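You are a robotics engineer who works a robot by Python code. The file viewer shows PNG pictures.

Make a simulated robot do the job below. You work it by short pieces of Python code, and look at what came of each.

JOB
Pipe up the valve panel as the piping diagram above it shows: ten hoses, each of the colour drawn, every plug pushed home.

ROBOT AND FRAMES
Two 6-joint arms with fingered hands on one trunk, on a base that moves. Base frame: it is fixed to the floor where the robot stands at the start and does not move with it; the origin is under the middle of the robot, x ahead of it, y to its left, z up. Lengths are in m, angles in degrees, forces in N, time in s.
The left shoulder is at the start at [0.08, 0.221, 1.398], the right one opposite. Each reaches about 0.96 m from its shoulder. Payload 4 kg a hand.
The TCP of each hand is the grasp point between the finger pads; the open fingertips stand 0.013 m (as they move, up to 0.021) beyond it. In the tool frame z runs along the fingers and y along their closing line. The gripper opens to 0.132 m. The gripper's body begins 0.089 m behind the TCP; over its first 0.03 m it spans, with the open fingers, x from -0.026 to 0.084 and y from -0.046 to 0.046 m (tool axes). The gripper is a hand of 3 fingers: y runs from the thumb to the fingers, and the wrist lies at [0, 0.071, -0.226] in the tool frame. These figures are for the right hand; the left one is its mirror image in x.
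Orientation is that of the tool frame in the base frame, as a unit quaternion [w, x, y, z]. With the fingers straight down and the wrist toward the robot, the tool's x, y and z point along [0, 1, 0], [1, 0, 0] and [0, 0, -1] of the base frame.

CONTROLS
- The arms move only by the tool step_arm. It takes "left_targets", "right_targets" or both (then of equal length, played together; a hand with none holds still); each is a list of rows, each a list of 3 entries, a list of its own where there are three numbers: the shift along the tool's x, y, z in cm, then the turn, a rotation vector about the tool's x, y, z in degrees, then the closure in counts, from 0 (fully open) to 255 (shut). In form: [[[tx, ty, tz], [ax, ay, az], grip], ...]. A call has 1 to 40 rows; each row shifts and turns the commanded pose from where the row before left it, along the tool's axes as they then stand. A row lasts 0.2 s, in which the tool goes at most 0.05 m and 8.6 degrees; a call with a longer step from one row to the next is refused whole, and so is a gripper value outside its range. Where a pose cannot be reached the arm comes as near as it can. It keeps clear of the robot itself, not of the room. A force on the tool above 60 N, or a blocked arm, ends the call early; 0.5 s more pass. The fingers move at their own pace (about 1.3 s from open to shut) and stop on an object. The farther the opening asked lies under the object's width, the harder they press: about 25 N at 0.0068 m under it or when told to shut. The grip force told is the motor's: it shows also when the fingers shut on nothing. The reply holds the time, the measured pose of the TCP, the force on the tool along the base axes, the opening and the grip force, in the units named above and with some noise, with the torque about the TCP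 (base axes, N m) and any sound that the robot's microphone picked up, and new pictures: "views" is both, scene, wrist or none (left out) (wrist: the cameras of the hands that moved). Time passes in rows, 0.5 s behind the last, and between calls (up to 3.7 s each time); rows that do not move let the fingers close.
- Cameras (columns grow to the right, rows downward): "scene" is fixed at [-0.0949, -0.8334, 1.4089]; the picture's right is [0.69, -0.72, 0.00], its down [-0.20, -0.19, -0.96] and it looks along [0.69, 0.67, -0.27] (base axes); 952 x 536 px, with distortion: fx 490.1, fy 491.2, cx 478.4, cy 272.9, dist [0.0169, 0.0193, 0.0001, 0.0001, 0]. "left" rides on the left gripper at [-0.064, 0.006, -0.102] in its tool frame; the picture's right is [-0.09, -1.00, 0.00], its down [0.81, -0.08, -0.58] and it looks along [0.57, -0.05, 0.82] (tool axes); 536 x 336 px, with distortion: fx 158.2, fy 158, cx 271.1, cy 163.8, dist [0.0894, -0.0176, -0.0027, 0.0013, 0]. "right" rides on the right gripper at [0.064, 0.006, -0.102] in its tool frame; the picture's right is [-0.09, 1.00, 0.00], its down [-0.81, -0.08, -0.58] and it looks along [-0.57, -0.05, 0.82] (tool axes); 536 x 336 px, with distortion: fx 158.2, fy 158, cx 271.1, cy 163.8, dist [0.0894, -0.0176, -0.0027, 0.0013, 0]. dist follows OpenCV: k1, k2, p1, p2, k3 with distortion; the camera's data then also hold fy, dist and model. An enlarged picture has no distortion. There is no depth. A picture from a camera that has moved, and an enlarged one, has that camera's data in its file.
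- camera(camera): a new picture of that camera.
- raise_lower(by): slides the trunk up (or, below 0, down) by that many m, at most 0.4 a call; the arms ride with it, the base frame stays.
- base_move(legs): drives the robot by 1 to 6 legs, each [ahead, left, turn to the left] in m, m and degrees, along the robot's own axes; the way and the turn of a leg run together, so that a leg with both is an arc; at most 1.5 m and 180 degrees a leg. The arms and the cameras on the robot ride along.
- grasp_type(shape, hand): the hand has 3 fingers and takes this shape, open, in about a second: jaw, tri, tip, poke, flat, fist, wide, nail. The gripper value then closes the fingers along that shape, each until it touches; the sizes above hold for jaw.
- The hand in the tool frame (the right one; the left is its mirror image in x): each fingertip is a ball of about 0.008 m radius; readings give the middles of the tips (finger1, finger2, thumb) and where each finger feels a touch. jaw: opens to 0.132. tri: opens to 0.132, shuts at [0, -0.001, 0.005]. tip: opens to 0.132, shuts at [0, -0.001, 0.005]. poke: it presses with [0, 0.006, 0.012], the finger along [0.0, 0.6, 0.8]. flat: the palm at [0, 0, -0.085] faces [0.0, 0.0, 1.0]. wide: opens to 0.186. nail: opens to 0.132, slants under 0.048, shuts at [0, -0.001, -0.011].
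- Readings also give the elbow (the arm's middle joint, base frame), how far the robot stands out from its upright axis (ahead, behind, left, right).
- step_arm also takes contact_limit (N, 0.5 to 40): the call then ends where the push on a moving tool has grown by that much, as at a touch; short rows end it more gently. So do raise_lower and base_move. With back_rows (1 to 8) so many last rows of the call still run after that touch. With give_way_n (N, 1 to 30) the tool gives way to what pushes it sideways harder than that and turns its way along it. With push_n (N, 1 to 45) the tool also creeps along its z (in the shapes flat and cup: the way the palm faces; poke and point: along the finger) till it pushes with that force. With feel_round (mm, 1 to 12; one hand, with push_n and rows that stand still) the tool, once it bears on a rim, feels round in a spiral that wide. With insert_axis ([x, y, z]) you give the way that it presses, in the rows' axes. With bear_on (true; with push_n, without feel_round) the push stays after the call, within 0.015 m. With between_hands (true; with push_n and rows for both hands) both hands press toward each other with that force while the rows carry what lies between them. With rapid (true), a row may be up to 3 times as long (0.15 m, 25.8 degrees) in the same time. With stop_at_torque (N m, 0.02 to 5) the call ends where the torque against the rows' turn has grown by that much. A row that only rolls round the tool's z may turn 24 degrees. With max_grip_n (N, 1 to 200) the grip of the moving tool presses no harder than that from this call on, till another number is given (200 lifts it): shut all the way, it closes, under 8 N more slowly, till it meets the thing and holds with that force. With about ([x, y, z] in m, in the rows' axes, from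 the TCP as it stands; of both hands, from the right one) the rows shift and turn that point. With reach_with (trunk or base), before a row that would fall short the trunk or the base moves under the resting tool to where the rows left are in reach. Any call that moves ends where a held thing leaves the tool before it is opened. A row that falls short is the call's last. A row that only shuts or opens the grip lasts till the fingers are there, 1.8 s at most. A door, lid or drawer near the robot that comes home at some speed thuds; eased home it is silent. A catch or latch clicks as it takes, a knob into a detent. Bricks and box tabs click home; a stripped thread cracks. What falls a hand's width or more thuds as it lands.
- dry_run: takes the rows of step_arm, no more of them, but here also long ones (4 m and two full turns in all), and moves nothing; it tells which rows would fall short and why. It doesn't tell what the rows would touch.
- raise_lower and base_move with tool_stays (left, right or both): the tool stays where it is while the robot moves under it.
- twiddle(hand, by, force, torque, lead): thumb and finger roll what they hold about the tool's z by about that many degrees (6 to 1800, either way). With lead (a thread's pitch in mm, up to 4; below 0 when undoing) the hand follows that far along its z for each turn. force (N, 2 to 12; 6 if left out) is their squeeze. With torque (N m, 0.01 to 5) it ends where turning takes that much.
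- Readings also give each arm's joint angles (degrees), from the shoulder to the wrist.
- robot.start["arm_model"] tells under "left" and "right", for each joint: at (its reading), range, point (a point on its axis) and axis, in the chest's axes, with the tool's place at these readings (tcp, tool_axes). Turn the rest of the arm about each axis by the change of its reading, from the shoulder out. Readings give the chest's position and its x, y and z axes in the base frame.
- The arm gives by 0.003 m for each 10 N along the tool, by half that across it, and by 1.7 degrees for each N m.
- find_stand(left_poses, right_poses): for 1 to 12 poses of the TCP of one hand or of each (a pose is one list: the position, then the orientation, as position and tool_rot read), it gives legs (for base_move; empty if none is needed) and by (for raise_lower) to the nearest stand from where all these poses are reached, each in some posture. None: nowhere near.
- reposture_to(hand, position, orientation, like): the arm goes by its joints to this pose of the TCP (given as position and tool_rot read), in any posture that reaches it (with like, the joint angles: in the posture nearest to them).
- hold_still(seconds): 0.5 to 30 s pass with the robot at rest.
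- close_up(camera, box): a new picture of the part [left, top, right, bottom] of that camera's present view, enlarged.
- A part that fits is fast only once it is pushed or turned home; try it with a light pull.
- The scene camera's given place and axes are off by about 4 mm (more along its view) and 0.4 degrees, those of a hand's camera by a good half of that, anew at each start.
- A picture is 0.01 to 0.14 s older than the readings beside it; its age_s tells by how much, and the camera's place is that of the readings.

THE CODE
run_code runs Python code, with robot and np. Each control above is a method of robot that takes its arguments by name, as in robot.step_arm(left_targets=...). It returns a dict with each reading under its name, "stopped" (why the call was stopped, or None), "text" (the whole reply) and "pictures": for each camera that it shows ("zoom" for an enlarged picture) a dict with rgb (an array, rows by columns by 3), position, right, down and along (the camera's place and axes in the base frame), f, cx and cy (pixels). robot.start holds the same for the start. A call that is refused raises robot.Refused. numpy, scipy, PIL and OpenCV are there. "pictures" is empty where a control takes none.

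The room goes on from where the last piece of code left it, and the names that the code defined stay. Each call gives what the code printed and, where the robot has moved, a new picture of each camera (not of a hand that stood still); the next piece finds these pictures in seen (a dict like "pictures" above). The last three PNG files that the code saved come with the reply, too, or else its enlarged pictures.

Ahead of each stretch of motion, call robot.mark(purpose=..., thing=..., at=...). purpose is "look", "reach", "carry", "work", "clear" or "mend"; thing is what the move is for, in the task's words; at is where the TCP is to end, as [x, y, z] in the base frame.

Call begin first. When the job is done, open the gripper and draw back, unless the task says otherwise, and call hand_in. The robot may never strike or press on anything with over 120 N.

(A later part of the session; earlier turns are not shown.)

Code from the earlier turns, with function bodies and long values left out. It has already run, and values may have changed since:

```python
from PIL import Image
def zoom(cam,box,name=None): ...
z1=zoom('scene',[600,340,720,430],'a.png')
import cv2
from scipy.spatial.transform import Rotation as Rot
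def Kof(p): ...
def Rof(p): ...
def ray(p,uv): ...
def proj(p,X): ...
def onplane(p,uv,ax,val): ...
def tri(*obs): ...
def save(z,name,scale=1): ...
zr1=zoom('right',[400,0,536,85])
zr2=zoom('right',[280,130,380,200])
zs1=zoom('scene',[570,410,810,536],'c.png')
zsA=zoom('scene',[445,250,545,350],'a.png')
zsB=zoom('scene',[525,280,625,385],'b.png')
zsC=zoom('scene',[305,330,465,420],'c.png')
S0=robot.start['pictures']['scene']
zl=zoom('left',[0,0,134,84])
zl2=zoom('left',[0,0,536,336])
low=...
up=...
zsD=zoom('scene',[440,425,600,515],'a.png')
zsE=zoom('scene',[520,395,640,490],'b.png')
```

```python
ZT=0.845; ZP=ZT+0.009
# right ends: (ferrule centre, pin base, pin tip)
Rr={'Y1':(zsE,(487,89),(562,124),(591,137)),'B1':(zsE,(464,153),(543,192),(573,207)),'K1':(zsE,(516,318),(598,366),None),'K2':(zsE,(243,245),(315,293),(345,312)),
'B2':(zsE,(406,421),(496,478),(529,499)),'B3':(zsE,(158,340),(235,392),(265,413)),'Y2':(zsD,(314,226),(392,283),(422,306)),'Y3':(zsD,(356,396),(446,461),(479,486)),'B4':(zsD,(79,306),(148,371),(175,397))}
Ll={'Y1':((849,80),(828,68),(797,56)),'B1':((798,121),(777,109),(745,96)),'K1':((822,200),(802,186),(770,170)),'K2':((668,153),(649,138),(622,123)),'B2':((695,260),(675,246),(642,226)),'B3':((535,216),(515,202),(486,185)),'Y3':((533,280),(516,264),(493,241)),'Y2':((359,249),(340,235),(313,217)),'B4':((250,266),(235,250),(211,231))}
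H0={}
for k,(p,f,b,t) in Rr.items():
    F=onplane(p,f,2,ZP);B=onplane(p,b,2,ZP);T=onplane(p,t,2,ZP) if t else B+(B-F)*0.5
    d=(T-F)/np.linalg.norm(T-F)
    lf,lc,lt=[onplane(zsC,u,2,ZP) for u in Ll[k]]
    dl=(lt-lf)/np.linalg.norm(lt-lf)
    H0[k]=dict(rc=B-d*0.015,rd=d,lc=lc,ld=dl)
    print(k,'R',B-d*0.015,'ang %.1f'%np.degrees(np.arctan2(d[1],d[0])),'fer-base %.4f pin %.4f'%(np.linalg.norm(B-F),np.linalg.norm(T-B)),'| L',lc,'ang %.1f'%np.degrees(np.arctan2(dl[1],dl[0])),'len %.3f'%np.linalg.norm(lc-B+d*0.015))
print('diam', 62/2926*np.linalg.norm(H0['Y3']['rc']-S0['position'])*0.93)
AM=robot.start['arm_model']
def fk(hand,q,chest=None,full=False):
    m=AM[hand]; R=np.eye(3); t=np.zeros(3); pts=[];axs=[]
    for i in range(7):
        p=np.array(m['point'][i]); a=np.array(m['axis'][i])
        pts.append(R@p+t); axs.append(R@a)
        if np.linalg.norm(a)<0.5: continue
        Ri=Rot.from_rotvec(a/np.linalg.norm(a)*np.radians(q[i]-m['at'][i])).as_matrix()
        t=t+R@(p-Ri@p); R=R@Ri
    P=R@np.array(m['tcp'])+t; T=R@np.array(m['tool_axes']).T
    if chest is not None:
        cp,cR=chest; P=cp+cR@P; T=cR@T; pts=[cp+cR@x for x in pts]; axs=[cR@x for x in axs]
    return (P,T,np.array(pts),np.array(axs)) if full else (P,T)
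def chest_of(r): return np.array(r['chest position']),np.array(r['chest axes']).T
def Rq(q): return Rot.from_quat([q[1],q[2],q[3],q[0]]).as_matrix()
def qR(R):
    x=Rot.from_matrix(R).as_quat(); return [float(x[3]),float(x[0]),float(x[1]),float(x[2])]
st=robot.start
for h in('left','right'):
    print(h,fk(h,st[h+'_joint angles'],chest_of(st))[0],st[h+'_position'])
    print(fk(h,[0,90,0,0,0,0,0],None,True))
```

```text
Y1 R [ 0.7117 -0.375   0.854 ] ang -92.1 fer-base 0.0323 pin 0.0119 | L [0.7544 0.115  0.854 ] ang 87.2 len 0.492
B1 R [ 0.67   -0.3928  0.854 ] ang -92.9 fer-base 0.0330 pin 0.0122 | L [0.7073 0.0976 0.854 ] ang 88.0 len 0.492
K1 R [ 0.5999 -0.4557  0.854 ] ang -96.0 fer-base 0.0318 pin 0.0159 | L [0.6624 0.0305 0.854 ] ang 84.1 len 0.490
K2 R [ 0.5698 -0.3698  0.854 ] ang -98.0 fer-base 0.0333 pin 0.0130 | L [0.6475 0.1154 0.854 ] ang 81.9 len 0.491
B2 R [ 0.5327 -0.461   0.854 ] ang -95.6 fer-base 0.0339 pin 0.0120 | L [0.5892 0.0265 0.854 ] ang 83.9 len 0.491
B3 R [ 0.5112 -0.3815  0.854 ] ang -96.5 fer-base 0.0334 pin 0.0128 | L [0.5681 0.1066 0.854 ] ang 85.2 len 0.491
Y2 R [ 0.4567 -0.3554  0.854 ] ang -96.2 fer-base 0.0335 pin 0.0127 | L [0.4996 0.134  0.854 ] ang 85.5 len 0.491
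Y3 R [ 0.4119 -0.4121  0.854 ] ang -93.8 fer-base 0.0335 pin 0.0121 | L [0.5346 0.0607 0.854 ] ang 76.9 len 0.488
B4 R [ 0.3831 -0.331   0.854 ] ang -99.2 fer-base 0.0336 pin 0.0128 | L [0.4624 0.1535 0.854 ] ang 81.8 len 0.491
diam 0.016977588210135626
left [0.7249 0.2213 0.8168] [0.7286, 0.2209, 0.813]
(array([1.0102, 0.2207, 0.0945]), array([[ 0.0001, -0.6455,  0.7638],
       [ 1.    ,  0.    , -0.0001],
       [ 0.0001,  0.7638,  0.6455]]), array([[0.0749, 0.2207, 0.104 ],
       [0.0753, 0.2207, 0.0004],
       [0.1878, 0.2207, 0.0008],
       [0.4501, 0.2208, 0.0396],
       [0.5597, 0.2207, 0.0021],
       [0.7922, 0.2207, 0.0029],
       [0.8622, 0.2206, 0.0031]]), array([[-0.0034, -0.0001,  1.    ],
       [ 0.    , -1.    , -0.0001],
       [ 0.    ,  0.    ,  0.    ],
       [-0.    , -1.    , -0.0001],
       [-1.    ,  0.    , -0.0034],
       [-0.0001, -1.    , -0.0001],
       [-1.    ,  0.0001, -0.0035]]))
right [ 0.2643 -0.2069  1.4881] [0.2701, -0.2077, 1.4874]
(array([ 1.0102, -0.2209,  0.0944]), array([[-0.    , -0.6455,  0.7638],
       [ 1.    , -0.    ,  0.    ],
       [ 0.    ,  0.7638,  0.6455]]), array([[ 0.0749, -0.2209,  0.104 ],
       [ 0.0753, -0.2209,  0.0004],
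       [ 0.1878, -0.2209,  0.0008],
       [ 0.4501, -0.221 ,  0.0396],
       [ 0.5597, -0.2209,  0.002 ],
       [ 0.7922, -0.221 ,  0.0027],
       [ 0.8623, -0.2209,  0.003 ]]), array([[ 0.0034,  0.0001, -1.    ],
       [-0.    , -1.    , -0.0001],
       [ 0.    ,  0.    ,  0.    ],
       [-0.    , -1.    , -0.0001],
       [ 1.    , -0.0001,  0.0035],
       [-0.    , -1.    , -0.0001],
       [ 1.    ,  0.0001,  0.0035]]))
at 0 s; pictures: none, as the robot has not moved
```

```python
from scipy.optimize import least_squares
IDX=[0,1,3,4,5,6]
# clean closed-form style model in chest axes
def Rz(a): c,s=np.cos(a),np.sin(a); return np.array([[c,-s,0],[s,c,0],[0,0,1.]])
def Ry(a): c,s=np.cos(a),np.sin(a); return np.array([[c,0,s],[0,1,0],[-s,0,c]])
def Rx(a): c,s=np.cos(a),np.sin(a); return np.array([[1,0,0],[0,c,-s],[0,s,c]])
WR=np.array([0,0.071,-0.226])
TZ=np.array([[0,-0.6428,0.766],[1,0,0],[0,0.766,0.6428]])
def fk2(hand,q,chest,full=False):
    s=1 if hand=='left' else -1; q=np.radians(q)
    sh=np.array([0.0753,0.2208*s,0.0]); R=Rz(s*q[0])@Ry(-(q[1]-np.pi/2))
    el=sh+R@np.array([0.3749,0,0.0379]); R=R@Ry(-q[3]); wr=el+R@np.array([0.342,0,-0.0379])
    R=R@Rx(-s*q[4])@Ry(-q[5])@Rx(-s*q[6])@TZ; P=wr-R@WR
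    cp,cR=chest
    if full: return cp+cR@P,cR@R,[cp+cR@x for x in(sh,el,wr)]
    return cp+cR@P,cR@R
def ik_all(hand,P,R,chest):
    s=1 if hand=='left' else -1; cp,cR=chest
    P=cR.T@(P-cp); R=cR.T@R; w=P+R@WR-np.array([0.0753,0.2208*s,0])
    yaw=np.arctan2(w[1],w[0]); D=np.hypot(w[0],w[1]); d=np.linalg.norm(w)
    l1=np.hypot(0.3749,0.0379); a1=np.arctan2(0.0379,0.3749); l2=np.hypot(0.342,0.0379); a2=-np.arctan2(0.0379,0.342)
    c=(d*d-l1*l1-l2*l2)/(2*l1*l2)
    if abs(c)>1: return []
    out=[]
    for sg in(1,-1):
        e=sg*np.arccos(c); q3=e+a1-a2
        p1=np.arctan2(w[2],D)-np.arctan2(l2*np.sin(e),l1+l2*np.cos(e))-a1
        R3=Rz(yaw)@Ry(-p1)@Ry(-q3); M=R3.T@R@TZ.T
        A,B,C=Rot.from_matrix(M).as_euler('XYX')
        for (A_,B_,C_) in((A,B,C),(A+np.pi,-B,C+np.pi)):
            wrap=lambda x:(x+np.pi)%(2*np.pi)-np.pi
            out.append(np.degrees([s*yaw,p1+np.pi/2,0,q3,wrap(-s*A_),-B_,wrap(-s*C_)]))
    return out
RNG=np.array(AM['left']['range'])
def margin(q): return min(min(q[i]-RNG[i,0],RNG[i,1]-q[i]) for i in IDX)
def ik(hand,P,R,chest,like=None):
    sol=[q for q in ik_all(hand,P,R,chest) if q[3]>12]
    if not sol: return None
    if like is None: return [q for q in sol if q[5]<=0][0]
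    return min(sol,key=lambda q:np.abs(q-like).sum())
for h in('left','right'):
    P,R=fk2(h,st[h+'_joint angles'],chest_of(st)); print(P,st[h+'_position'],qR(R),st[h+'_tool_rot'])
    print(ik(h,np.array(st[h+'_position']),Rq(st[h+'_tool_rot']),chest_of(st),np.array(st[h+'_joint angles'])))
    qq=[20,30,0,60,40,-70,30]; print(fk(h,qq)[0],fk2(h,qq,(np.zeros(3),np.eye(3)))[0],np.abs(fk(h,qq)[1]-fk2(h,qq,(np.zeros(3),np.eye(3)))[1]).max())
PO=np.array([0.752,-0.140,0.0]); PH=np.radians(-6.7)
def pf(u,v,z): return PO+Rz(PH)@np.array([-u,v,z])
def uvz(X): x=Rz(PH).T@(np.array(X)-PO); return np.array([-x[0],x[1],x[2]])
UP=np.array([0,0,1.])
def graspR(hand,a,theta,roll):
    # a: pin direction; roll>0 leans the hand to the thumb side... (hand body moves toward -y_tool)
    a=np.array(a,float); a/=np.linalg.norm(a); d=-UP-(-UP@a)*a; d/=np.linalg.norm(d)
    sx=1 if hand=='left' else -1
    x=sx*a; y=np.cross(d,x); r=np.radians(roll); t=np.radians(theta)
    d2=np.cos(r)*d+np.sin(r)*y
    z=np.cos(t)*d2+np.sin(t)*a; x=sx*(np.cos(t)*a-np.sin(t)*d2)
    return np.array([x,np.cross(z,x),z]).T
def chest_at(Db,vb,dz,dh=0): return pf(Db,vb,1.398+dz),Rz(PH+np.radians(dh))
for k,h in H0.items(): print(k,'R',uvz(h['rc'])[:2],'L',uvz(h['lc'])[:2])
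A=Rz(PH)@np.array([1,0,0.])
for Db in(0.62,0.68,0.74):
  for dz in(-0.05,0,0.05,0.1,0.15,0.19):
    ch=chest_at(Db,0,dz); s=''
    f=lambda q:'  --' if q is None else '%4.0f'%margin(q)
    for k,h in H0.items():
        s+=f(ik('left',h['lc'],graspR('left',h['ld'],15,7),ch))+f(ik('right',h['rc'],graspR('right',h['rd'],15,7),ch))+'|'
    s+=' low'
    for v in(-0.198,0,0.198): s+=f(ik('left',pf(0.015,v,0.932),graspR('left',A,15,80),ch))
    s+=' up'
    for v in(-0.225,0,0.225): s+=f(ik('right',pf(0.015,v,1.075),graspR('right',A,15,5),ch))
    print(Db,'%5.2f'%dz,s)
```

```text
[0.7229 0.2213 0.8137] [0.7286, 0.2209, 0.813] [0.17473302383214223, 0.6851775575603174, 0.6851951438164062, 0.17466453529142137] [0.174, 0.685, 0.685, 0.174]
[ -0.044   40.6602   0.      40.435    0.003  -92.3975   0.0444]
[ 0.7723  0.389  -0.5066] [ 0.7708  0.3888 -0.5097] 0.0026490745983127617
[ 0.2642 -0.2068  1.4867] [0.2701, -0.2077, 1.4874] [-2.7778108021233577e-05, 0.7072509236222215, 0.7069625830985004, -0.00019068976640096156] [-0.001, 0.707, 0.707, 0.0]
[ -2.6646  83.0658   0.     122.8538  -1.946  114.2125   1.191 ]
[ 0.7723 -0.3891 -0.5066] [ 0.7708 -0.3888 -0.5097] 0.0026870764749424847
Y1 R [ 0.0126 -0.2381] L [0.0274 0.2535]
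B1 R [ 0.052  -0.2606] L [0.0721 0.2307]
K1 R [ 0.1143 -0.3313] L [0.1089 0.1588]
K2 R [ 0.1542 -0.2495] L [0.1336 0.2414]
B2 R [ 0.1803 -0.3444] L [0.1811 0.1464]
B3 R [ 0.211  -0.2679] L [0.2115 0.2235]
Y2 R [ 0.2682 -0.2484] L [0.2826 0.2426]
Y3 R [ 0.306 -0.31 ] L [0.2393 0.174 ]
B4 R [ 0.3441 -0.2328] L [0.3219 0.2577]
0.62 -0.05  -21 -19| -26 -23| -29 -25| -29 -31| -33 -26| -34 -32| -34 -33| -34 -28| -32 -33| low  42  27  14 up  -8 -14  -8
0.62  0.00  -13 -11| -18 -15| -21 -18| -22 -23| -25 -19| -26 -24| -26 -25| -26 -20| -23 -24| low  49  33  20 up  -3 -11  -4
0.62  0.05   -4  -2| -10  -7| -13 -10| -14 -15| -17 -12| -17 -16| -17 -17| -18 -12| -15 -16| low  57  40  27 up   3  -6   2
0.62  0.10    7  11|  -0   3|  -4  -1|  -5  -7|  -8  -4|  -9  -8|  -9  -9|  -9  -4|  -7  -8| low  43  47  35 up   8  -1  10
0.62  0.15   --  --|  12  16|   7   8|   4   3|   1   5|  -0   1|  -1  -0|  -1   3|   1   0| low  --  42  24 up  15   5  --
0.62  0.19   --  --|  --  --|  18  18|  13  11|   9  12|   7   8|   6   7|   6  10|   8   7| low  --  --  -- up  20   9  --
0.68 -0.05  -13 -10| -20 -16| -24 -21| -25 -27| -30 -24| -31 -30| -33 -32| -32 -29| -33 -34| low  46  30  20 up  -3  -8  --
0.68  0.00   -3   1| -12  -8| -16 -13| -18 -20| -22 -17| -23 -22| -25 -24| -24 -21| -24 -26| low  51  37  26 up   2  -4  --
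0.68  0.05   --  --|  -2   2|  -7  -5| -10 -11| -14  -9| -15 -14| -17 -16| -16 -13| -16 -17| low  35  44  34 up   7   0  --
0.68  0.10   --  --|  14  --|   4   4|  -0  -2|  -5  -1|  -7  -6|  -9  -8|  -8  -5|  -8  -9| low  --  37  -- up  13   5  --
0.68  0.15   --  --|  --  --|  --  18|  11   8|   6   8|   2   3|  -0   0|   1   3|   0  -1| low  --  --  -- up  19  11  --
0.68  0.19   --  --|  --  --|  --  --|  --  20|  16  17|  11  12|   7   8|   9  10|   7   6| low  --  --  -- up  24  16  --
0.74 -0.05   --  --|  -9  -4| -16 -15| -20 -22| -25 -21| -28 -26| -31 -30| -29 -28| -32 -34| low  37  36  28 up   4  -0  --
0.74  0.00   --  --|   4  --|  -7  -6| -11 -14| -17 -13| -20 -19| -24 -22| -21 -21| -24 -26| low  --  43  26 up   8   4  --
0.74  0.05   --  --|  --  --|   7   4|  -2  -5|  -8  -5| -12 -11| -16 -14| -13 -13| -16 -17| low  --  19  -- up  13   8  --
0.74  0.10   --  --|  --  --|  --  --|  11   6|   2   4|  -3  -2|  -7  -6|  -5  -5|  -8  -9| low  --  --  -- up  18  14  --
0.74  0.15   --  --|  --  --|  --  --|  --  --|  19  17|   8   9|   2   3|   5   4|   1  -1| low  --  --  -- up  24  21  --
0.74  0.19   --  --|  --  --|  --  --|  --  --|  --  --|  21  21|  10  11|  15  11|   8   7| low  --  --  -- up  30  28  --
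at 0 s; pictures: none, as the robot has not moved
```

```python
zb=zoom('right',[130,0,310,110]); save(zb,'a.png',2)
zl_=zoom('scene',[290,350,450,536],'b.png')
print({a:b for a,b in zb.items() if a in('f','cx','cy')},{a:b for a,b in zl_.items() if a in('f','cx','cy')})
print('corner',uvz(onplane(zsC,(41,249),2,0.845)))
for uv in((338,450),(346,450),(359,450)):
    print(uv,[uvz(onplane(S0,uv,2,z)) for z in(0.70,0.68,0.66,0.64)])
for uv in((62,345),(100,530),(52,335),(2,170)):
    print(uv,[onplane(S0,uv,1,y) for y in(-0.15,0,0.15)])
```

```text
{'f': 494.5, 'cx': 416.4, 'cy': 482.3} {'f': 1428.9, 'cx': 790.7, 'cy': -223.6}
corner [0.3766 0.3267 0.845 ]
(338, 450) [array([0.3808, 0.1901, 0.7   ]), array([0.37  , 0.2176, 0.68  ]), array([0.3593, 0.2452, 0.66  ]), array([0.3486, 0.2728, 0.64  ])]
(346, 450) [array([0.3664, 0.1781, 0.7   ]), array([0.3553, 0.2053, 0.68  ]), array([0.3442, 0.2326, 0.66  ]), array([0.3331, 0.2598, 0.64  ])]
(359, 450) [array([0.3431, 0.1586, 0.7   ]), array([0.3314, 0.1853, 0.68  ]), array([0.3196, 0.212 , 0.66  ]), array([0.3078, 0.2387, 0.64  ])]
(62, 345) [array([-0.0452, -0.15  ,  1.1835]), array([-0.0343,  0.    ,  1.1341]), array([-0.0234,  0.15  ,  1.0846])]
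(100, 530) [array([-0.0494, -0.15  ,  0.9418]), array([-0.0395,  0.    ,  0.8393]), array([-0.0295,  0.15  ,  0.7368])]
(52, 335) [array([-0.0509, -0.15  ,  1.1972]), array([-0.0412,  0.    ,  1.1507]), array([-0.0316,  0.15  ,  1.1042])]
(2, 170) [array([-0.0547, -0.15  ,  1.3718]), array([-0.0459,  0.    ,  1.3637]), array([-0.037 ,  0.15  ,  1.3555])]
at 0 s; pictures: a.png, b.png
```

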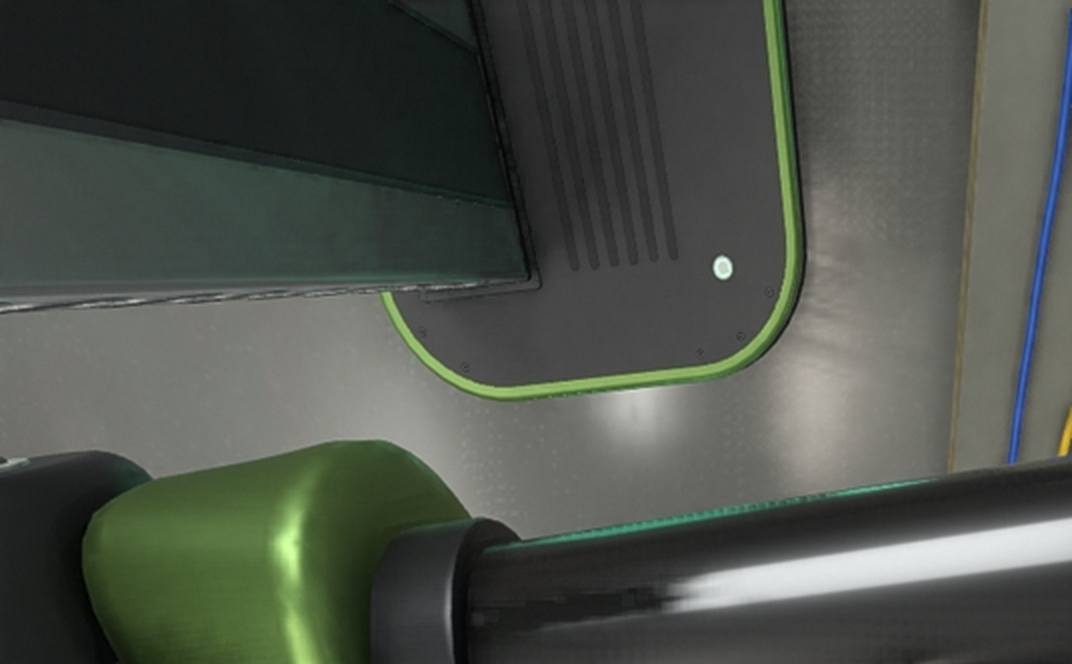

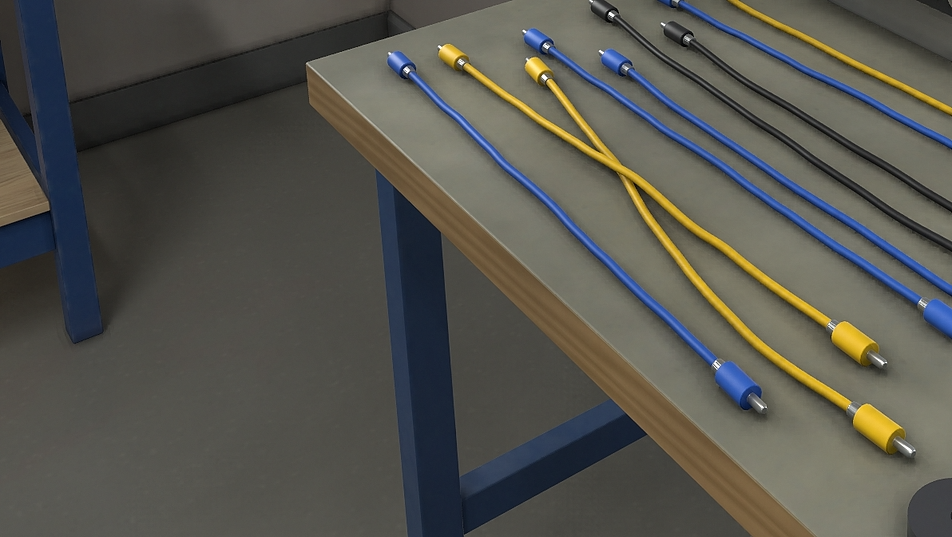

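```python
f=lambda q:'  --' if q is None else '%4.0f'%margin(q)
for Db,vb in((0.62,-0.06),(0.59,-0.08),(0.56,-0.10)):
  for dz in(0.14,0.16,0.18):
    ch=chest_at(Db,vb,dz); s=''
    for k,h in H0.items():
        s+=f(ik('left',h['lc'],graspR('left',h['ld'],15,8),ch))+f(ik('right',h['rc'],graspR('right',h['rd'],15,8),ch))+'|'
    s+=' low'
    for v in(-0.198,0,0.198): s+=f(ik('left',pf(0.015,v,0.932),graspR('left',A,15,70),ch))
    s+=' up'
    for v in(-0.225,0,0.225): s+=f(ik('right',pf(0.015,v,1.075),graspR('right',A,15,10),ch))
    print(Db,vb,'%5.2f'%dz,s)
ch=chest_at(0.6,-0.07,0.17)
print(ik('left',H0['Y2']['lc'],graspR('left',H0['Y2']['ld'],15,8),ch),ik('right',H0['Y2']['rc'],graspR('right',H0['Y2']['rd'],15,8),ch))
print(ik('left',pf(0.015,-0.198,0.932),graspR('left',A,15,70),ch),ik('right',pf(0.015,-0.175,1.075),graspR('right',A,15,10),ch))
print(pf(0.6,-0.07,0))
```

```text
0.62 -0.06  0.14   --  --|  10  13|   4   5|   4   1|  -0   1|   0  -1|   1  -2|  -1  -0|   3  -1| low  46  47  40 up  10   4  --
0.62 -0.06  0.16   --  --|  15  21|   9   9|   8   5|   3   5|   4   2|   4   1|   3   3|   7   2| low  38  51  30 up  13   7  --
0.62 -0.06  0.18   --  --|  20  --|  14  13|  12   9|   7   9|   7   6|   7   5|   6   6|  10   5| low  27  43  -- up  15   9  --
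0.59 -0.08  0.14   14  18|   6   8|   2   2|   3  -1|  -1  -0|   0  -2|   2  -2|   0  -0|   6   0| low  58  44  37 up   7   1  --
0.59 -0.08  0.16   22  --|  11  13|   6   6|   7   3|   2   3|   4   1|   6   1|   4   3|   9   3| low  52  47  40 up  10   4  --
0.59 -0.08  0.18   --  --|  16  20|  10  10|  11   7|   6   7|   7   5|   9   5|   7   6|  12   7| low  45  51  29 up  12   6  --
0.56 -0.1  0.14   10  10|   4   4|   1   0|   3  -2|  -1  -1|   2  -2|   5  -2|   2   0|  10   2| low  55  41  33 up   4  -2  --
0.56 -0.1  0.16   15  17|   8   9|   5   4|   7   2|   2   2|   5   1|   8   2|   5   3|  13   5| low  58  44  37 up   7   1  --
0.56 -0.1  0.18   21  --|  13  14|   8   8|  11   6|   6   6|   8   5|  11   5|   8   7|  16   8| low  55  48  38 up  10   3  --
[   7.0002  -11.6546    0.       88.786   -14.8268 -108.5979    0.7674] [ -18.8908   -7.7172    0.       85.1598   -1.2195 -112.1183   24.669 ]
[-20.4164  22.4519   0.      45.67    29.5354 -49.7802 -72.5255] [ -18.1386   16.21      0.       94.1966  -34.1293 -105.2859  -76.0268]
[ 0.1479 -0.1395  0.    ]
at 0 s; pictures: none, as the robot has not moved
```

```python
from scipy.interpolate import PchipInterpolator
from scipy.spatial.transform import Slerp
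STATE={'r':robot.start}; GRIP={'left':0,'right':0}
def upd(r):
    STATE['r']=r; return r
def pose(h): r=STATE['r']; return np.array(r[h+'_position']),Rq(r[h+'_tool_rot'])
def joints(h): return np.array(STATE['r'][h+'_joint angles'])
def chest(): return chest_of(STATE['r'])
def cnt(gap): return int(round(255*(1-gap/0.132)))
def plan(left=None,right=None,v=0.04,w=7.5,ramp=2,start=None):
    W={h:[((start[h] if start else pose(h))+(GRIP[h],))]+list(x) for h,x in(('left',left),('right',right)) if x}
    n=len(next(iter(W.values()))); assert all(len(x)==n for x in W.values())
    seg=np.array([max(1e-3,max(max(np.linalg.norm(x[i+1][0]-x[i][0])/v,np.degrees(Rot.from_matrix(x[i][1].T@x[i+1][1]).magnitude())/w) for x in W.values())) for i in range(n-1)])
    s=np.r_[0,np.cumsum(seg)]; F={}
    for h,x in W.items():
        F[h]=(PchipInterpolator(s,np.array([a[0] for a in x])),Slerp(s,Rot.from_matrix([a[1] for a in x])),np.array([a[2] for a in x],float))
    ss=np.linspace(0,s[-1],400); c=np.zeros(399)
    for h,(fp,fr,g) in F.items():
        p=fp(ss); r=fr(ss); c=np.maximum(c,np.maximum(np.linalg.norm(np.diff(p,axis=0),axis=1)/v,np.degrees((r[:-1].inv()*r[1:]).magnitude())/w))
    C=np.r_[0,np.cumsum(c+1e-9)]; N=1
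    while True:
        k=np.arange(N); wt=np.minimum(1,np.minimum(k+1,N-k)/(ramp+1.))
        if wt.sum()>=C[-1]: break
        N+=1
    sk=np.interp(np.cumsum(wt)/wt.sum()*C[-1],C,ss); out={}
    for h,(fp,fr,g) in F.items():
        out[h]=[W[h][0]]+[(fp(t),fr(min(t,s[-1])).as_matrix(),int(round(np.interp(t,s,g)))) for t in sk]
    return out
def rows_of(path):
    return [[(a[1].T@(b[0]-a[0])*100).round(4).tolist(),np.degrees(Rot.from_matrix(a[1].T@b[1]).as_rotvec()).round(4).tolist(),int(b[2])] for a,b in zip(path[:-1],path[1:])]
def check(pl,ch=None):
    ch=ch or chest()
    for h,path in pl.items():
        q=joints(h); ms=[]; jump=0
        for P,R,g in path:
            q2=ik(h,P,R,ch,q)
            if q2 is None: ms.append(-99); continue
            jump=max(jump,np.abs(q2-q).max()); q=q2; ms.append(round(margin(q)))
        print(h,'rows',len(path)-1,'min margin',min(ms),'at',int(np.argmin(ms)),'jump %.0f'%jump,'end q',q.round(0))
def report(r,hs=('left','right')):
    print('t',r['clock'],'stopped',r['stopped'],'chest z',r['chest position'][2], [l for l in r['text'].split('\n') if 'sound' in l or 'short' in l or 'heard' in l or 'click' in l])
    for h in hs: print(' ',h,'uvz',uvz(r[h+'_position']),'F',r[h+'_contact_force'],'gap',r[h+'_finger_gap'],'gf',r[h+'_grasp_force'],'q',r[h+'_joint angles'])
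def run(pl,**kw):
    rows={h:rows_of(p) for h,p in pl.items()}; n=len(next(iter(rows.values())))
    for i in range(0,n,40):
        r=upd(robot.step_arm(**{h+'_targets':x[i:i+40] for h,x in rows.items()},**kw))
        for h in rows: GRIP[h]=rows[h][min(i+39,n-1)][2]
        if r['stopped']: break
    report(r,list(pl))
    for h,p in pl.items():
        P,R=pose(h); print('  err',h,(P-p[-1][0])*1000,'mm %.2f deg'%np.degrees(Rot.from_matrix(R.T@p[-1][1]).magnitude()))
    return r
robot.mark(purpose='reach',thing='yellow hose',at=[0.7286,0.2209,0.983])
r=upd(robot.raise_lower(by=0.17)); print(r['text'])
```

```text
clock: 2.5
left_position: [0.7269, 0.222, 0.9838]
left_tool_rot: [0.174, 0.685, 0.686, 0.174]
left_contact_force: [0.5, 0.1, -0.1]
left_moment: [0.01, 0.01, -0.02]
left_finger_gap: 0.132
left_grasp_force: 0.0
left_shape: jaw
left_fingertips: [[-0.0111, 0.0734, 0.0053], [0.0122, 0.0739, 0.0047], [-0.0003, -0.0755, 0.0032]]
left_joint angles: [0.0, 38.8, 0.0, 43.9, 0.0, -94.0, 0.0]
left_elbow: [0.3452, 0.2205, 1.2982]
right_position: [0.2707, -0.2073, 1.6558]
right_tool_rot: [-0.001, 0.707, 0.707, 0.0]
right_contact_force: [-0.4, 0.6, 0.3]
right_moment: [-0.02, -0.01, 0.01]
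right_finger_gap: 0.132
right_grasp_force: 0.0
right_shape: jaw
right_fingertips: [[0.0121, 0.0741, 0.0044], [-0.0126, 0.0735, 0.0057], [0.0003, -0.0751, 0.0028]]
right_joint angles: [-3.0, 83.3, 0.0, 123.7, -2.1, 113.1, 1.5]
right_elbow: [0.457, -0.2015, 1.5618]
trunk travel left (down, up): [-0.82, 0.02]
robot x, y, heading: [0.0016, 0.0022, 0.0]
stands out: [0.807, 0.29, 0.293, 0.296]
chest position: [0.0048, 0.0003, 1.5672]
chest axes: [[1.0, 0.0, -0.003], [0.0, 1.0, 0.0], [0.003, 0.0, 1.0]]
at 3 s; pictures: scene, right, left
```

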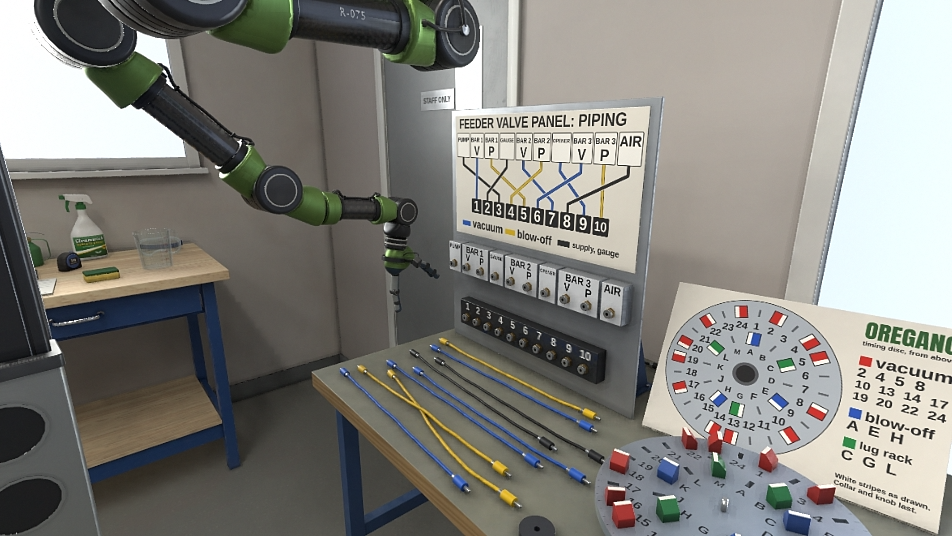

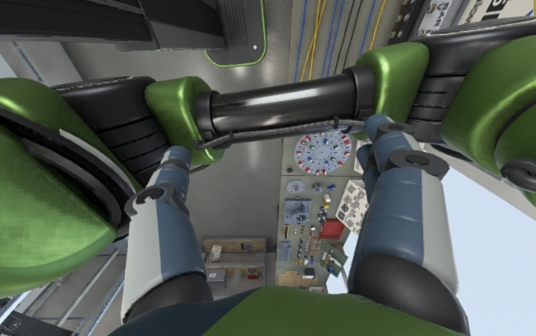

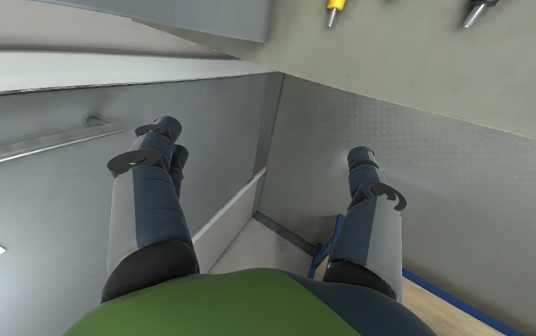

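```python
z=zoom('scene',[445,105,665,280],'a.png')
for i in range(5):
    r=robot.camera(camera='left'); print(r['pictures']['left']['position'],r['pictures']['left']['along'],r.get('left_position'),r.get('clock'))
print(r.keys()); print(r['text'])
zl3=zoom('left',[200,0,536,100]); save(zl3,'b.png',2)
print({a:b for a,b in zl3.items() if a!='rgb'})
```

```text
[0.6844 0.1569 1.0745] [ 0.3439  0.5717 -0.7449] None None
[0.6844 0.1569 1.0745] [ 0.3439  0.5717 -0.7449] None None
[0.6844 0.1569 1.0745] [ 0.3439  0.5717 -0.7449] None None
[0.6844 0.1569 1.0745] [ 0.3439  0.5717 -0.7449] None None
[0.6844 0.1569 1.0745] [ 0.3439  0.5717 -0.7449] None None
dict_keys(['stopped', 'text', 'taken', 'pictures'])
taken
{'position': array([0.6844, 0.1569, 1.0745]), 'right': array([-0.875 , -0.0927, -0.4751]), 'down': array([-0.3407,  0.8152,  0.4684]), 'along': array([ 0.3439,  0.5717, -0.7449]), 'f': 277.3, 'cx': 121.1, 'cy': 285.5, 'age_s': 0.026}
at 3 s; pictures: a.png, b.png
```

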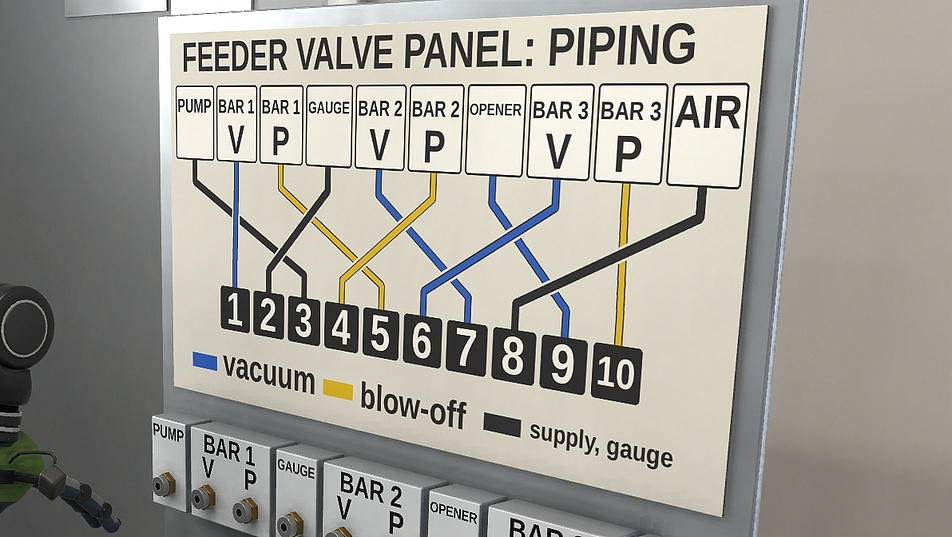

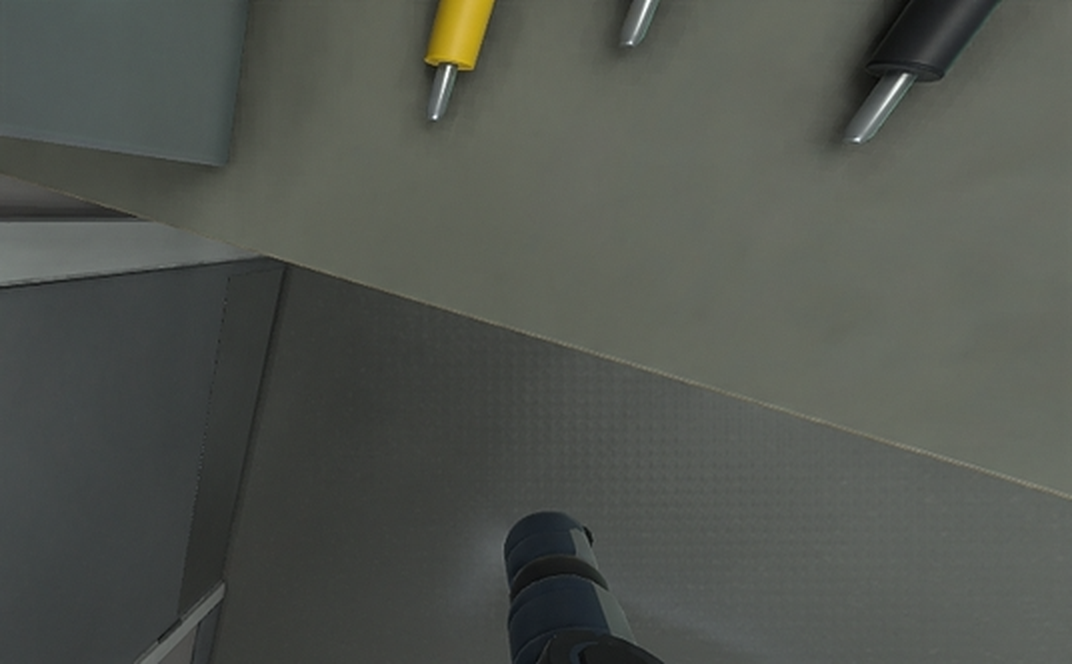

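```python
CT={'left':np.array([-0.064,0.006,-0.102]),'right':np.array([0.064,0.006,-0.102])}
for nm,rr,pp in(('start',robot.start,robot.start['pictures']),('now',STATE['r'],seen)):
    for h in('left','right'):
        P=np.array(rr[h+'_position']);R=Rq(rr[h+'_tool_rot']);c=pp[h]
        print(nm,h,R.T@(c['position']-P),(Rof(c)@R).ravel(), c['position'])
BASE1=pf(0.60,-0.07,0); 
def to_now(P,R):
    # a pose meant for the stand, seen from the present base place
    Q=Rz(PH).T; return Q@(P-BASE1)+np.array([0.0016,0.0022,0]),Q@R
hl=(H0['Y2']['lc']+[ -0.02,-0.02,0.13],graspR('left',H0['Y2']['ld'],15,28))
hr=(H0['Y2']['rc']+[ -0.02,0.02,0.13],graspR('right',H0['Y2']['rd'],15,28))
hl0=to_now(*hl); hr0=to_now(*hr); print(hl0[0],hr0[0])
print(ik('left',*hl0,chest()),ik('right',*hr0,chest()))
pl=plan(left=[hl0+(cnt(0.045),)]); check(pl)
print(robot.dry_run(left_targets=rows_of(pl['left']))['text'])
```

```text
start left [-0.0625  0.0054 -0.1035] [-0.0924 -0.9957  0.0011  0.8153 -0.0764 -0.5739  0.5716 -0.052   0.8189] [0.684  0.1584 0.9065]
start right [ 0.0642  0.0052 -0.1003] [-0.0921  0.9958 -0.0014 -0.8144 -0.0761 -0.5753 -0.5731 -0.0518  0.818 ] [ 0.2754 -0.1436  1.5878]
now left [-0.0651  0.0058 -0.1   ] [-0.0913 -0.9958  0.0002  0.8155 -0.0749 -0.5739  0.5715 -0.0522  0.8189] [0.6844 0.1569 1.0745]
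now right [ 0.0629  0.0055 -0.1022] [-0.0923  0.9957 -0.0005 -0.8145 -0.0758 -0.5753 -0.573  -0.0526  0.818 ] [ 0.2763 -0.1445  1.7581]
[0.3015 0.2926 0.984 ] [ 0.3112 -0.1586  0.984 ]
[   3.5871  -30.6526    0.      124.5604  -12.2263 -106.081     4.9198] [ -32.0225  -23.9823    0.      120.5753   -3.4574 -113.3762   39.1111]
left rows 13 min margin 3 at 7 jump 12 end q [   4.  -31.    0.  125.  -12. -106.    5.]
every row is in reach
left fingertips at the last pose, as now bent (base frame): [[0.371, 0.284, 1.012], [0.367, 0.307, 1.017], [0.237, 0.291, 0.945]]
at 3 s; pictures: scene
```

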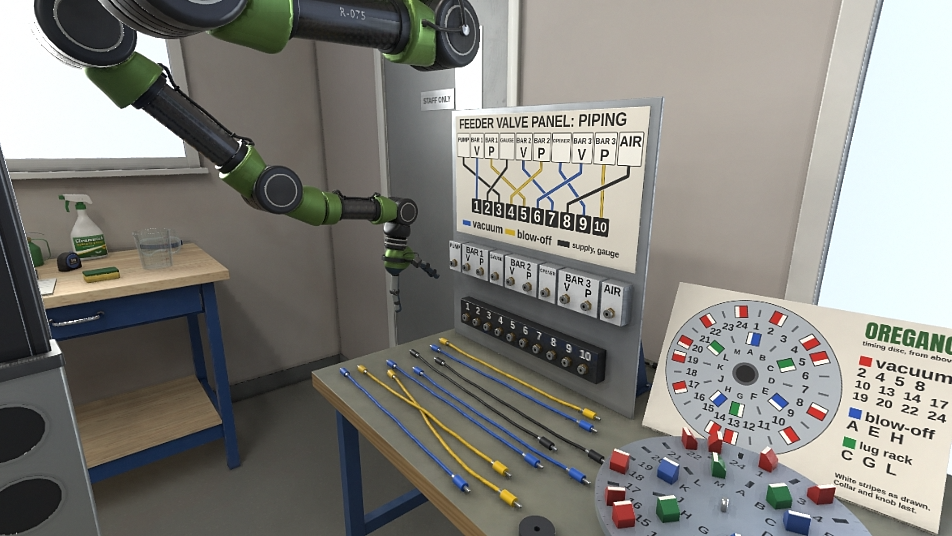

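```python
hr=(H0['Y2']['rc']+[ -0.02,0.02,0.13],graspR('right',H0['Y2']['rd'],15,32)); hr0=to_now(*hr)
robot.mark(purpose='reach',thing='yellow hose',at=hl0[0].tolist())
r=run(pl); print(r['left_fingertips'])
qr=ik('right',*hr0,chest()); print(qr)
robot.mark(purpose='reach',thing='yellow hose',at=hr0[0].tolist())
try:
    r=upd(robot.reposture_to(hand='right',position=hr0[0].tolist(),orientation=qR(hr0[1]),like=qr.round(1).tolist())); print(r['text'])
except robot.Refused as e: print('refused',e)
```

```text
t 6.4 stopped None chest z 1.5657 []
  left uvz [0.4988 0.3761 0.9834] F [-0.6, -0.4, 0.5] gap 0.0444 gf 0.0 q [3.5, -31.3, 0.0, 124.9, -12.1, -105.8, 5.0]
  err left [-0.9805 -0.945  -0.6   ] mm 0.13 deg
[[-0.0122, 0.03, 0.0056], [0.0122, 0.0315, 0.0061], [0.0, -0.031, 0.004]]
[ -34.0969  -25.8633    0.      121.409    -4.9324 -109.168    41.4213]
clock: 14.4
left_position: [0.2999, 0.2906, 0.9841]
left_tool_rot: [0.076, 0.644, 0.715, 0.261]
left_contact_force: [0.3, 0.0, 0.3]
left_moment: [0.0, 0.03, 0.0]
left_finger_gap: 0.0444
left_grasp_force: 0.1
left_shape: jaw
left_fingertips: [[-0.0122, 0.03, 0.0056], [0.0122, 0.0315, 0.0061], [0.0, -0.031, 0.004]]
left_joint angles: [3.4, -31.1, 0.0, 124.8, -12.1, -106.0, 5.1]
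left_elbow: [-0.0816, 0.2109, 1.225]
right_position: [0.3109, -0.159, 0.9834]
right_tool_rot: [0.281, 0.698, 0.649, 0.107]
right_contact_force: [0.2, -0.8, 0.0]
right_moment: [0.0, 0.03, 0.01]
right_finger_gap: 0.132
right_grasp_force: 0.0
right_shape: jaw
right_fingertips: [[0.0121, 0.0741, 0.0044], [-0.0126, 0.0735, 0.0057], [0.0003, -0.0751, 0.0028]]
right_joint angles: [-34.3, -26.3, 0.0, 121.4, -4.6, -108.7, 42.0]
right_elbow: [-0.0297, -0.2962, 1.2111]
trunk travel left (down, up): [-0.82, 0.02]
robot x, y, heading: [0.0016, 0.0022, 0.0]
stands out: [0.39, 0.29, 0.316, 0.368]
chest position: [0.0007, -0.0011, 1.5659]
chest axes: [[1.0, 0.0, -0.0002], [0.0, 1.0, 0.0], [0.0002, 0.0, 1.0]]
at 14 s; pictures: scene, right, left
```

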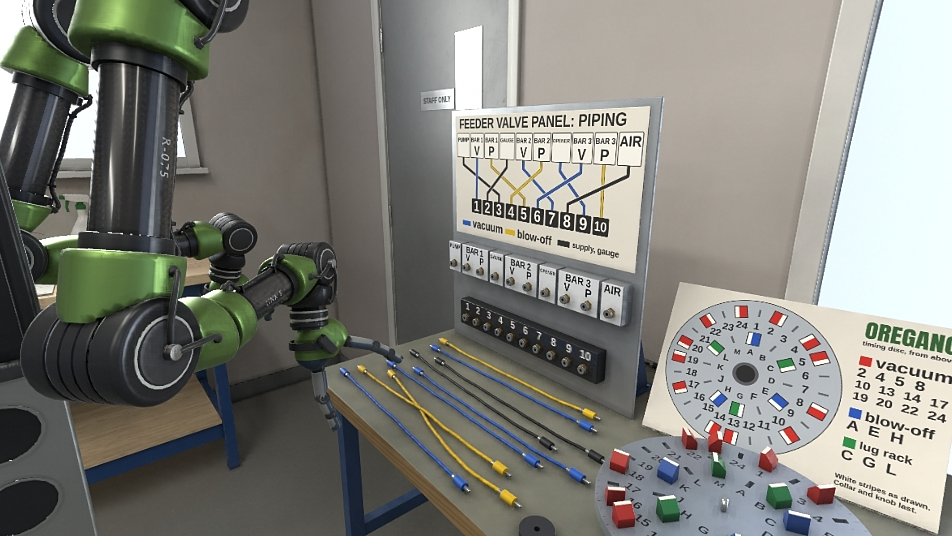

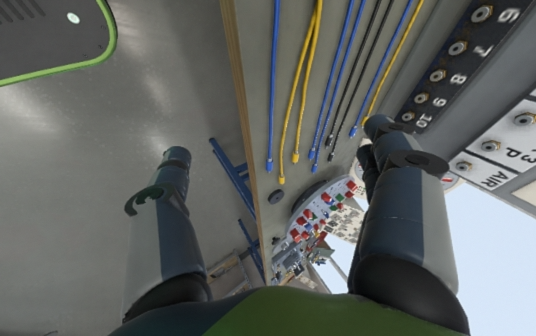

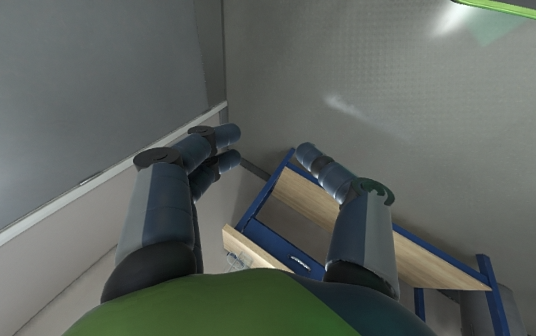

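```python
za=zoom('scene',[270,230,430,440],'a.png')
zr3=zoom('right',[390,0,536,175]); save(zr3,'b.png',2)
zr4=zoom('right',[255,120,365,200]); save(zr4,'c.png',2)
for z in (za,zr3,zr4): print({a:b for a,b in z.items() if a in('f','cx','cy')})
```

```text
{'f': 1257.8, 'cx': 804.2, 'cy': 109.8}
{'f': 327.8, 'cx': -9.5, 'cy': 309.0}
{'f': 659.6, 'cx': 111.3, 'cy': 181.1}
at 14 s; pictures: a.png, b.png, c.png
```

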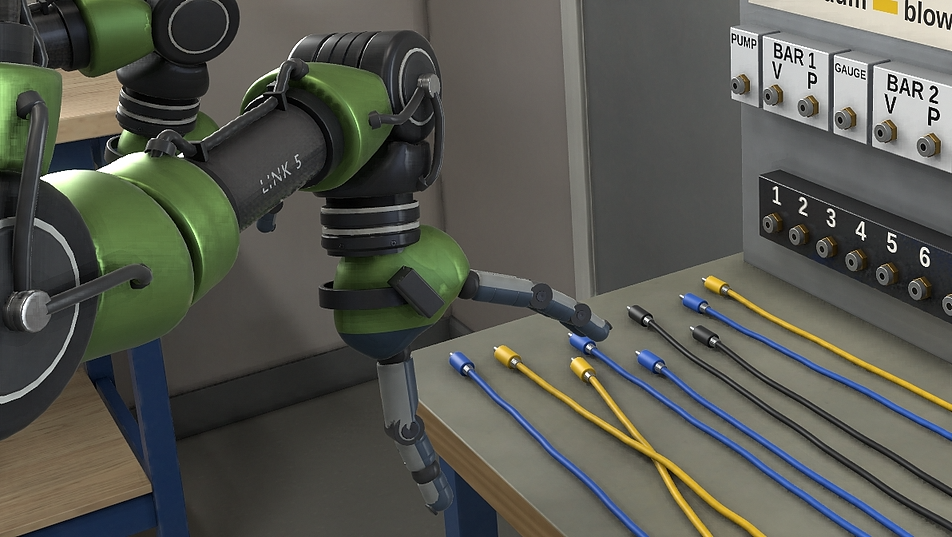

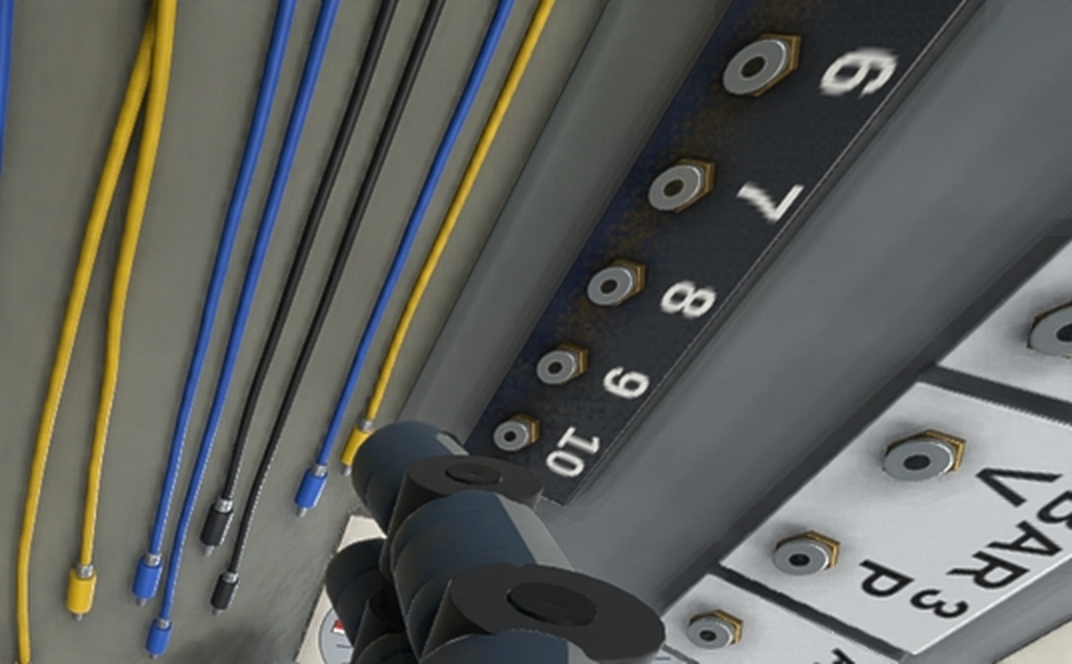

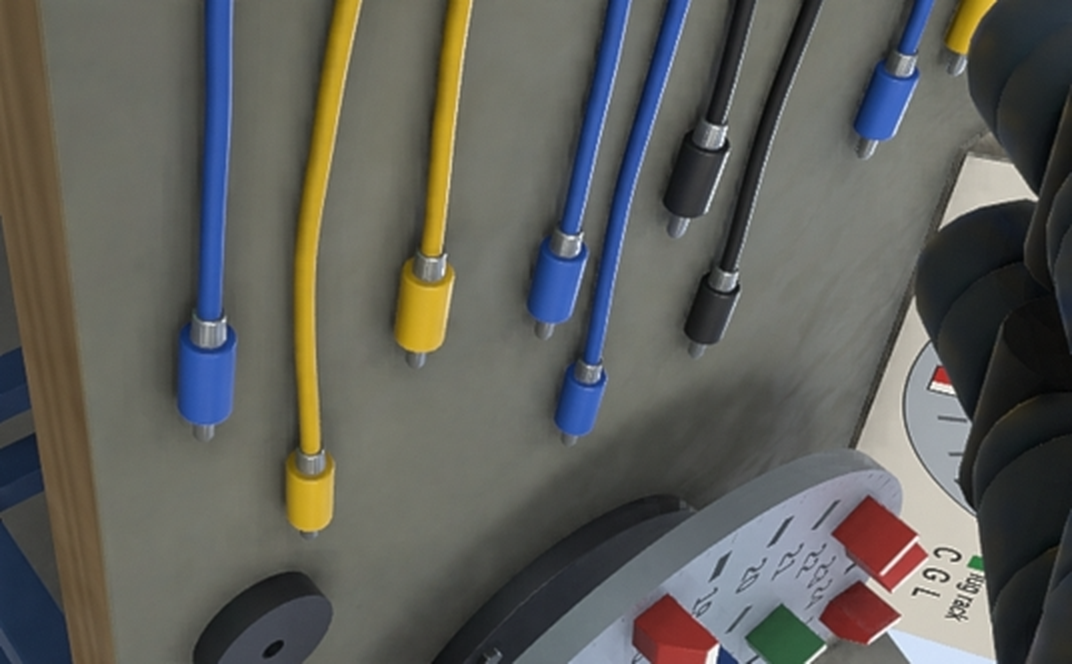

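```python
LOWN=[str(i) for i in range(1,11)]; UPN=['PUMP','B1V','B1P','GAUGE','B2V','B2P','OPEN','B3V','B3P','AIR']
PAN=dict(o=np.array([0.752,-0.140,0.932]),h=np.radians(-6.7),pl=0.044,pu=0.05,dz=0.14,du=0.0,dv=0.0)
def sock(n,P=None):
    P=P or PAN
    if n in LOWN: x=[0,(4.5-LOWN.index(n))*P['pl'],0]
    else: x=[P['du'],(4.5-UPN.index(n))*P['pu']+P['dv'],P['dz']]
    return P['o']+Rz(P['h'])@np.array(x)
def raw(cam): return robot.camera(camera=cam)['pictures'][cam]
def snap(cam,X,p=None,k=6.0):
    p=p or raw(cam); H,W=p['rgb'].shape[:2]; u,v=proj(p,X); w,h=W/k/2,H/k/2
    u=min(max(u,w),W-w); v=min(max(v,h),H-h)
    return zoom(cam,[int(round(u-w)),int(round(v-h)),int(round(u+w)),int(round(v+h))])
def find_hole(z,X,a,rad=0.0033,search=0.012):
    g=cv2.cvtColor(z['rgb'],cv2.COLOR_RGB2GRAY).astype(np.float32)
    e1=np.cross(a,UP); t=np.linspace(0,2*np.pi,40,endpoint=False); circ=np.outer(np.cos(t),e1)+np.outer(np.sin(t),UP)
    c=proj(z,X); ring=lambda r:proj(z,X+r*circ)-c
    n=int(np.abs(ring(0.008)).max())+3
    def disk(r):
        m=np.zeros((2*n+1,2*n+1),np.uint8); cv2.fillPoly(m,[((ring(r)+n)*16).round().astype(np.int32)],255,cv2.LINE_AA,4); return m/255.
    inner=disk(rad*0.8); outer=disk(0.0072)-disk(rad*1.15)
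    T=(outer-inner).astype(np.float32); M=((outer+inner)>0.5).astype(np.float32)
    gp=cv2.copyMakeBorder(g,n,n,n,n,cv2.BORDER_REPLICATE)
    s=cv2.matchTemplate(gp,T,cv2.TM_CCOEFF_NORMED,mask=M); s=np.nan_to_num(s,nan=-1,posinf=-1,neginf=-1)
    yy,xx=np.mgrid[:s.shape[0],:s.shape[1]]; s[np.hypot(xx-c[0],yy-c[1])>np.abs(ring(search)).max()]=-1
    y,x=np.unravel_index(s.argmax(),s.shape); sc=s[y,x]
    if sc<0.75 or x<n or y<n or x>=g.shape[1]-n or y>=g.shape[0]-n: return None,sc
    # refine: edge points along spokes, ellipse fit
    from scipy.ndimage import map_coordinates
    c0=np.array([x,y],float); d=ring(rad)
    for it in range(2):
        rr=np.linspace(0.3,1.7,57); pts=[]
        for di in d:
            q=c0+np.outer(rr,di); pr=map_coordinates(g,[q[:,1],q[:,0]],order=1)
            lo=np.median(pr[:10]); hi=np.median(pr[-12:]); th=lo+0.5*(hi-lo); i=np.argmax(pr>th)
            if i>0 and hi-lo>8: pts.append(q[i-1]+(q[i]-q[i-1])*(th-pr[i-1])/(pr[i]-pr[i-1]))
        if len(pts)<30: return None,sc
        E=cv2.fitEllipse(np.array(pts,np.float32)); c0=np.array(E[0])
    return c0,sc
OBS=[]; VIEWS=[]
def meta(z): return {k:v for k,v in z.items() if k!='rgb'}
def observe(cam,names=None,epoch=0,show=None,search=0.012,verbose=True):
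    p=raw(cam); H,W=p['rgb'].shape[:2]; a=Rz(PAN['h'])[:,0]; vid=len(VIEWS); VIEWS.append(dict(cam=cam,epoch=epoch,p=meta(p))); ims=[]
    for n in names or LOWN+UPN:
        X=sock(n); c=Rof(p)@(X-p['position'])
        if c[2]<0.02 or np.hypot(c[0],c[1])/c[2]>1.9: continue
        u,v=proj(p,X)
        if not(4<u<W-4 and 4<v<H-4): continue
        z=snap(cam,X,p); uv,sc=find_hole(z,X,a,search=search)
        if uv is None: continue
        OBS.append(dict(view=vid,name=n,xy=np.array([(uv[0]-z['cx'])/z['f'],(uv[1]-z['cy'])/z['f']])))
        im=z['rgb'].copy(); cv2.drawMarker(im,tuple(int(round(x)) for x in uv),(255,0,0),cv2.MARKER_CROSS,9,1)
        im=cv2.copyMakeBorder(im,60,60,60,60,0)[int(uv[1]):int(uv[1])+120,int(uv[0]):int(uv[0])+120].copy(); cv2.putText(im,n,(2,12),0,0.45,(0,255,0)); ims.append(im)
        if verbose: print(cam,n,'score %.2f'%sc,'off px',(uv-proj(z,X)).round(1),'f',z['f'])
    if show and ims:
        while len(ims)%7: ims.append(ims[0]*0)
        Image.fromarray(np.vstack([np.hstack(ims[i:i+7]) for i in range(0,len(ims),7)])).save(show)
    return vid
observe('scene',show='a.png'); observe('right',show='b.png')
```

```text
scene 1 score 0.92 off px [ 0.9 -3. ] f 2954.6
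scene 2 score 0.93 off px [ 1.4 -3.2] f 2931.0
scene 3 score 0.95 off px [ 1.8 -3. ] f 2954.6
scene 4 score 0.94 off px [ 2.4 -3.4] f 2931.0
scene 5 score 0.93 off px [ 3.  -3.3] f 2956.1
scene 6 score 0.93 off px [ 3.4 -3.2] f 2933.6
scene 7 score 0.93 off px [ 4.1 -3.3] f 2956.1
scene 8 score 0.96 off px [ 4.9 -3.2] f 2941.1
scene 9 score 0.94 off px [ 5.6 -3.2] f 2941.1
scene 10 score 0.94 off px [ 6.2 -3.5] f 2944.0
scene B1P score 0.95 off px [-20.9 -12.1] f 2931.0
scene GAUGE score 0.93 off px [-12.4  -9.5] f 2935.1
scene B2V score 0.93 off px [-2.2 -6.6] f 2931.0
scene B2P score 0.92 off px [ 9.3 -3.3] f 2931.0
scene OPEN score 0.93 off px [22.3  0.6] f 2957.6
right 6 score 0.95 off px [-13.4  10.1] f 1015.3
right 7 score 0.96 off px [-12.5  11.3] f 994.2
right 8 score 0.97 off px [-11.6  11.3] f 978.3
right 9 score 0.97 off px [-10.7  11.4] f 968.4
right 10 score 0.97 off px [-9.7 10.8] f 962.8
at 14 s; pictures: a.png, b.png
```

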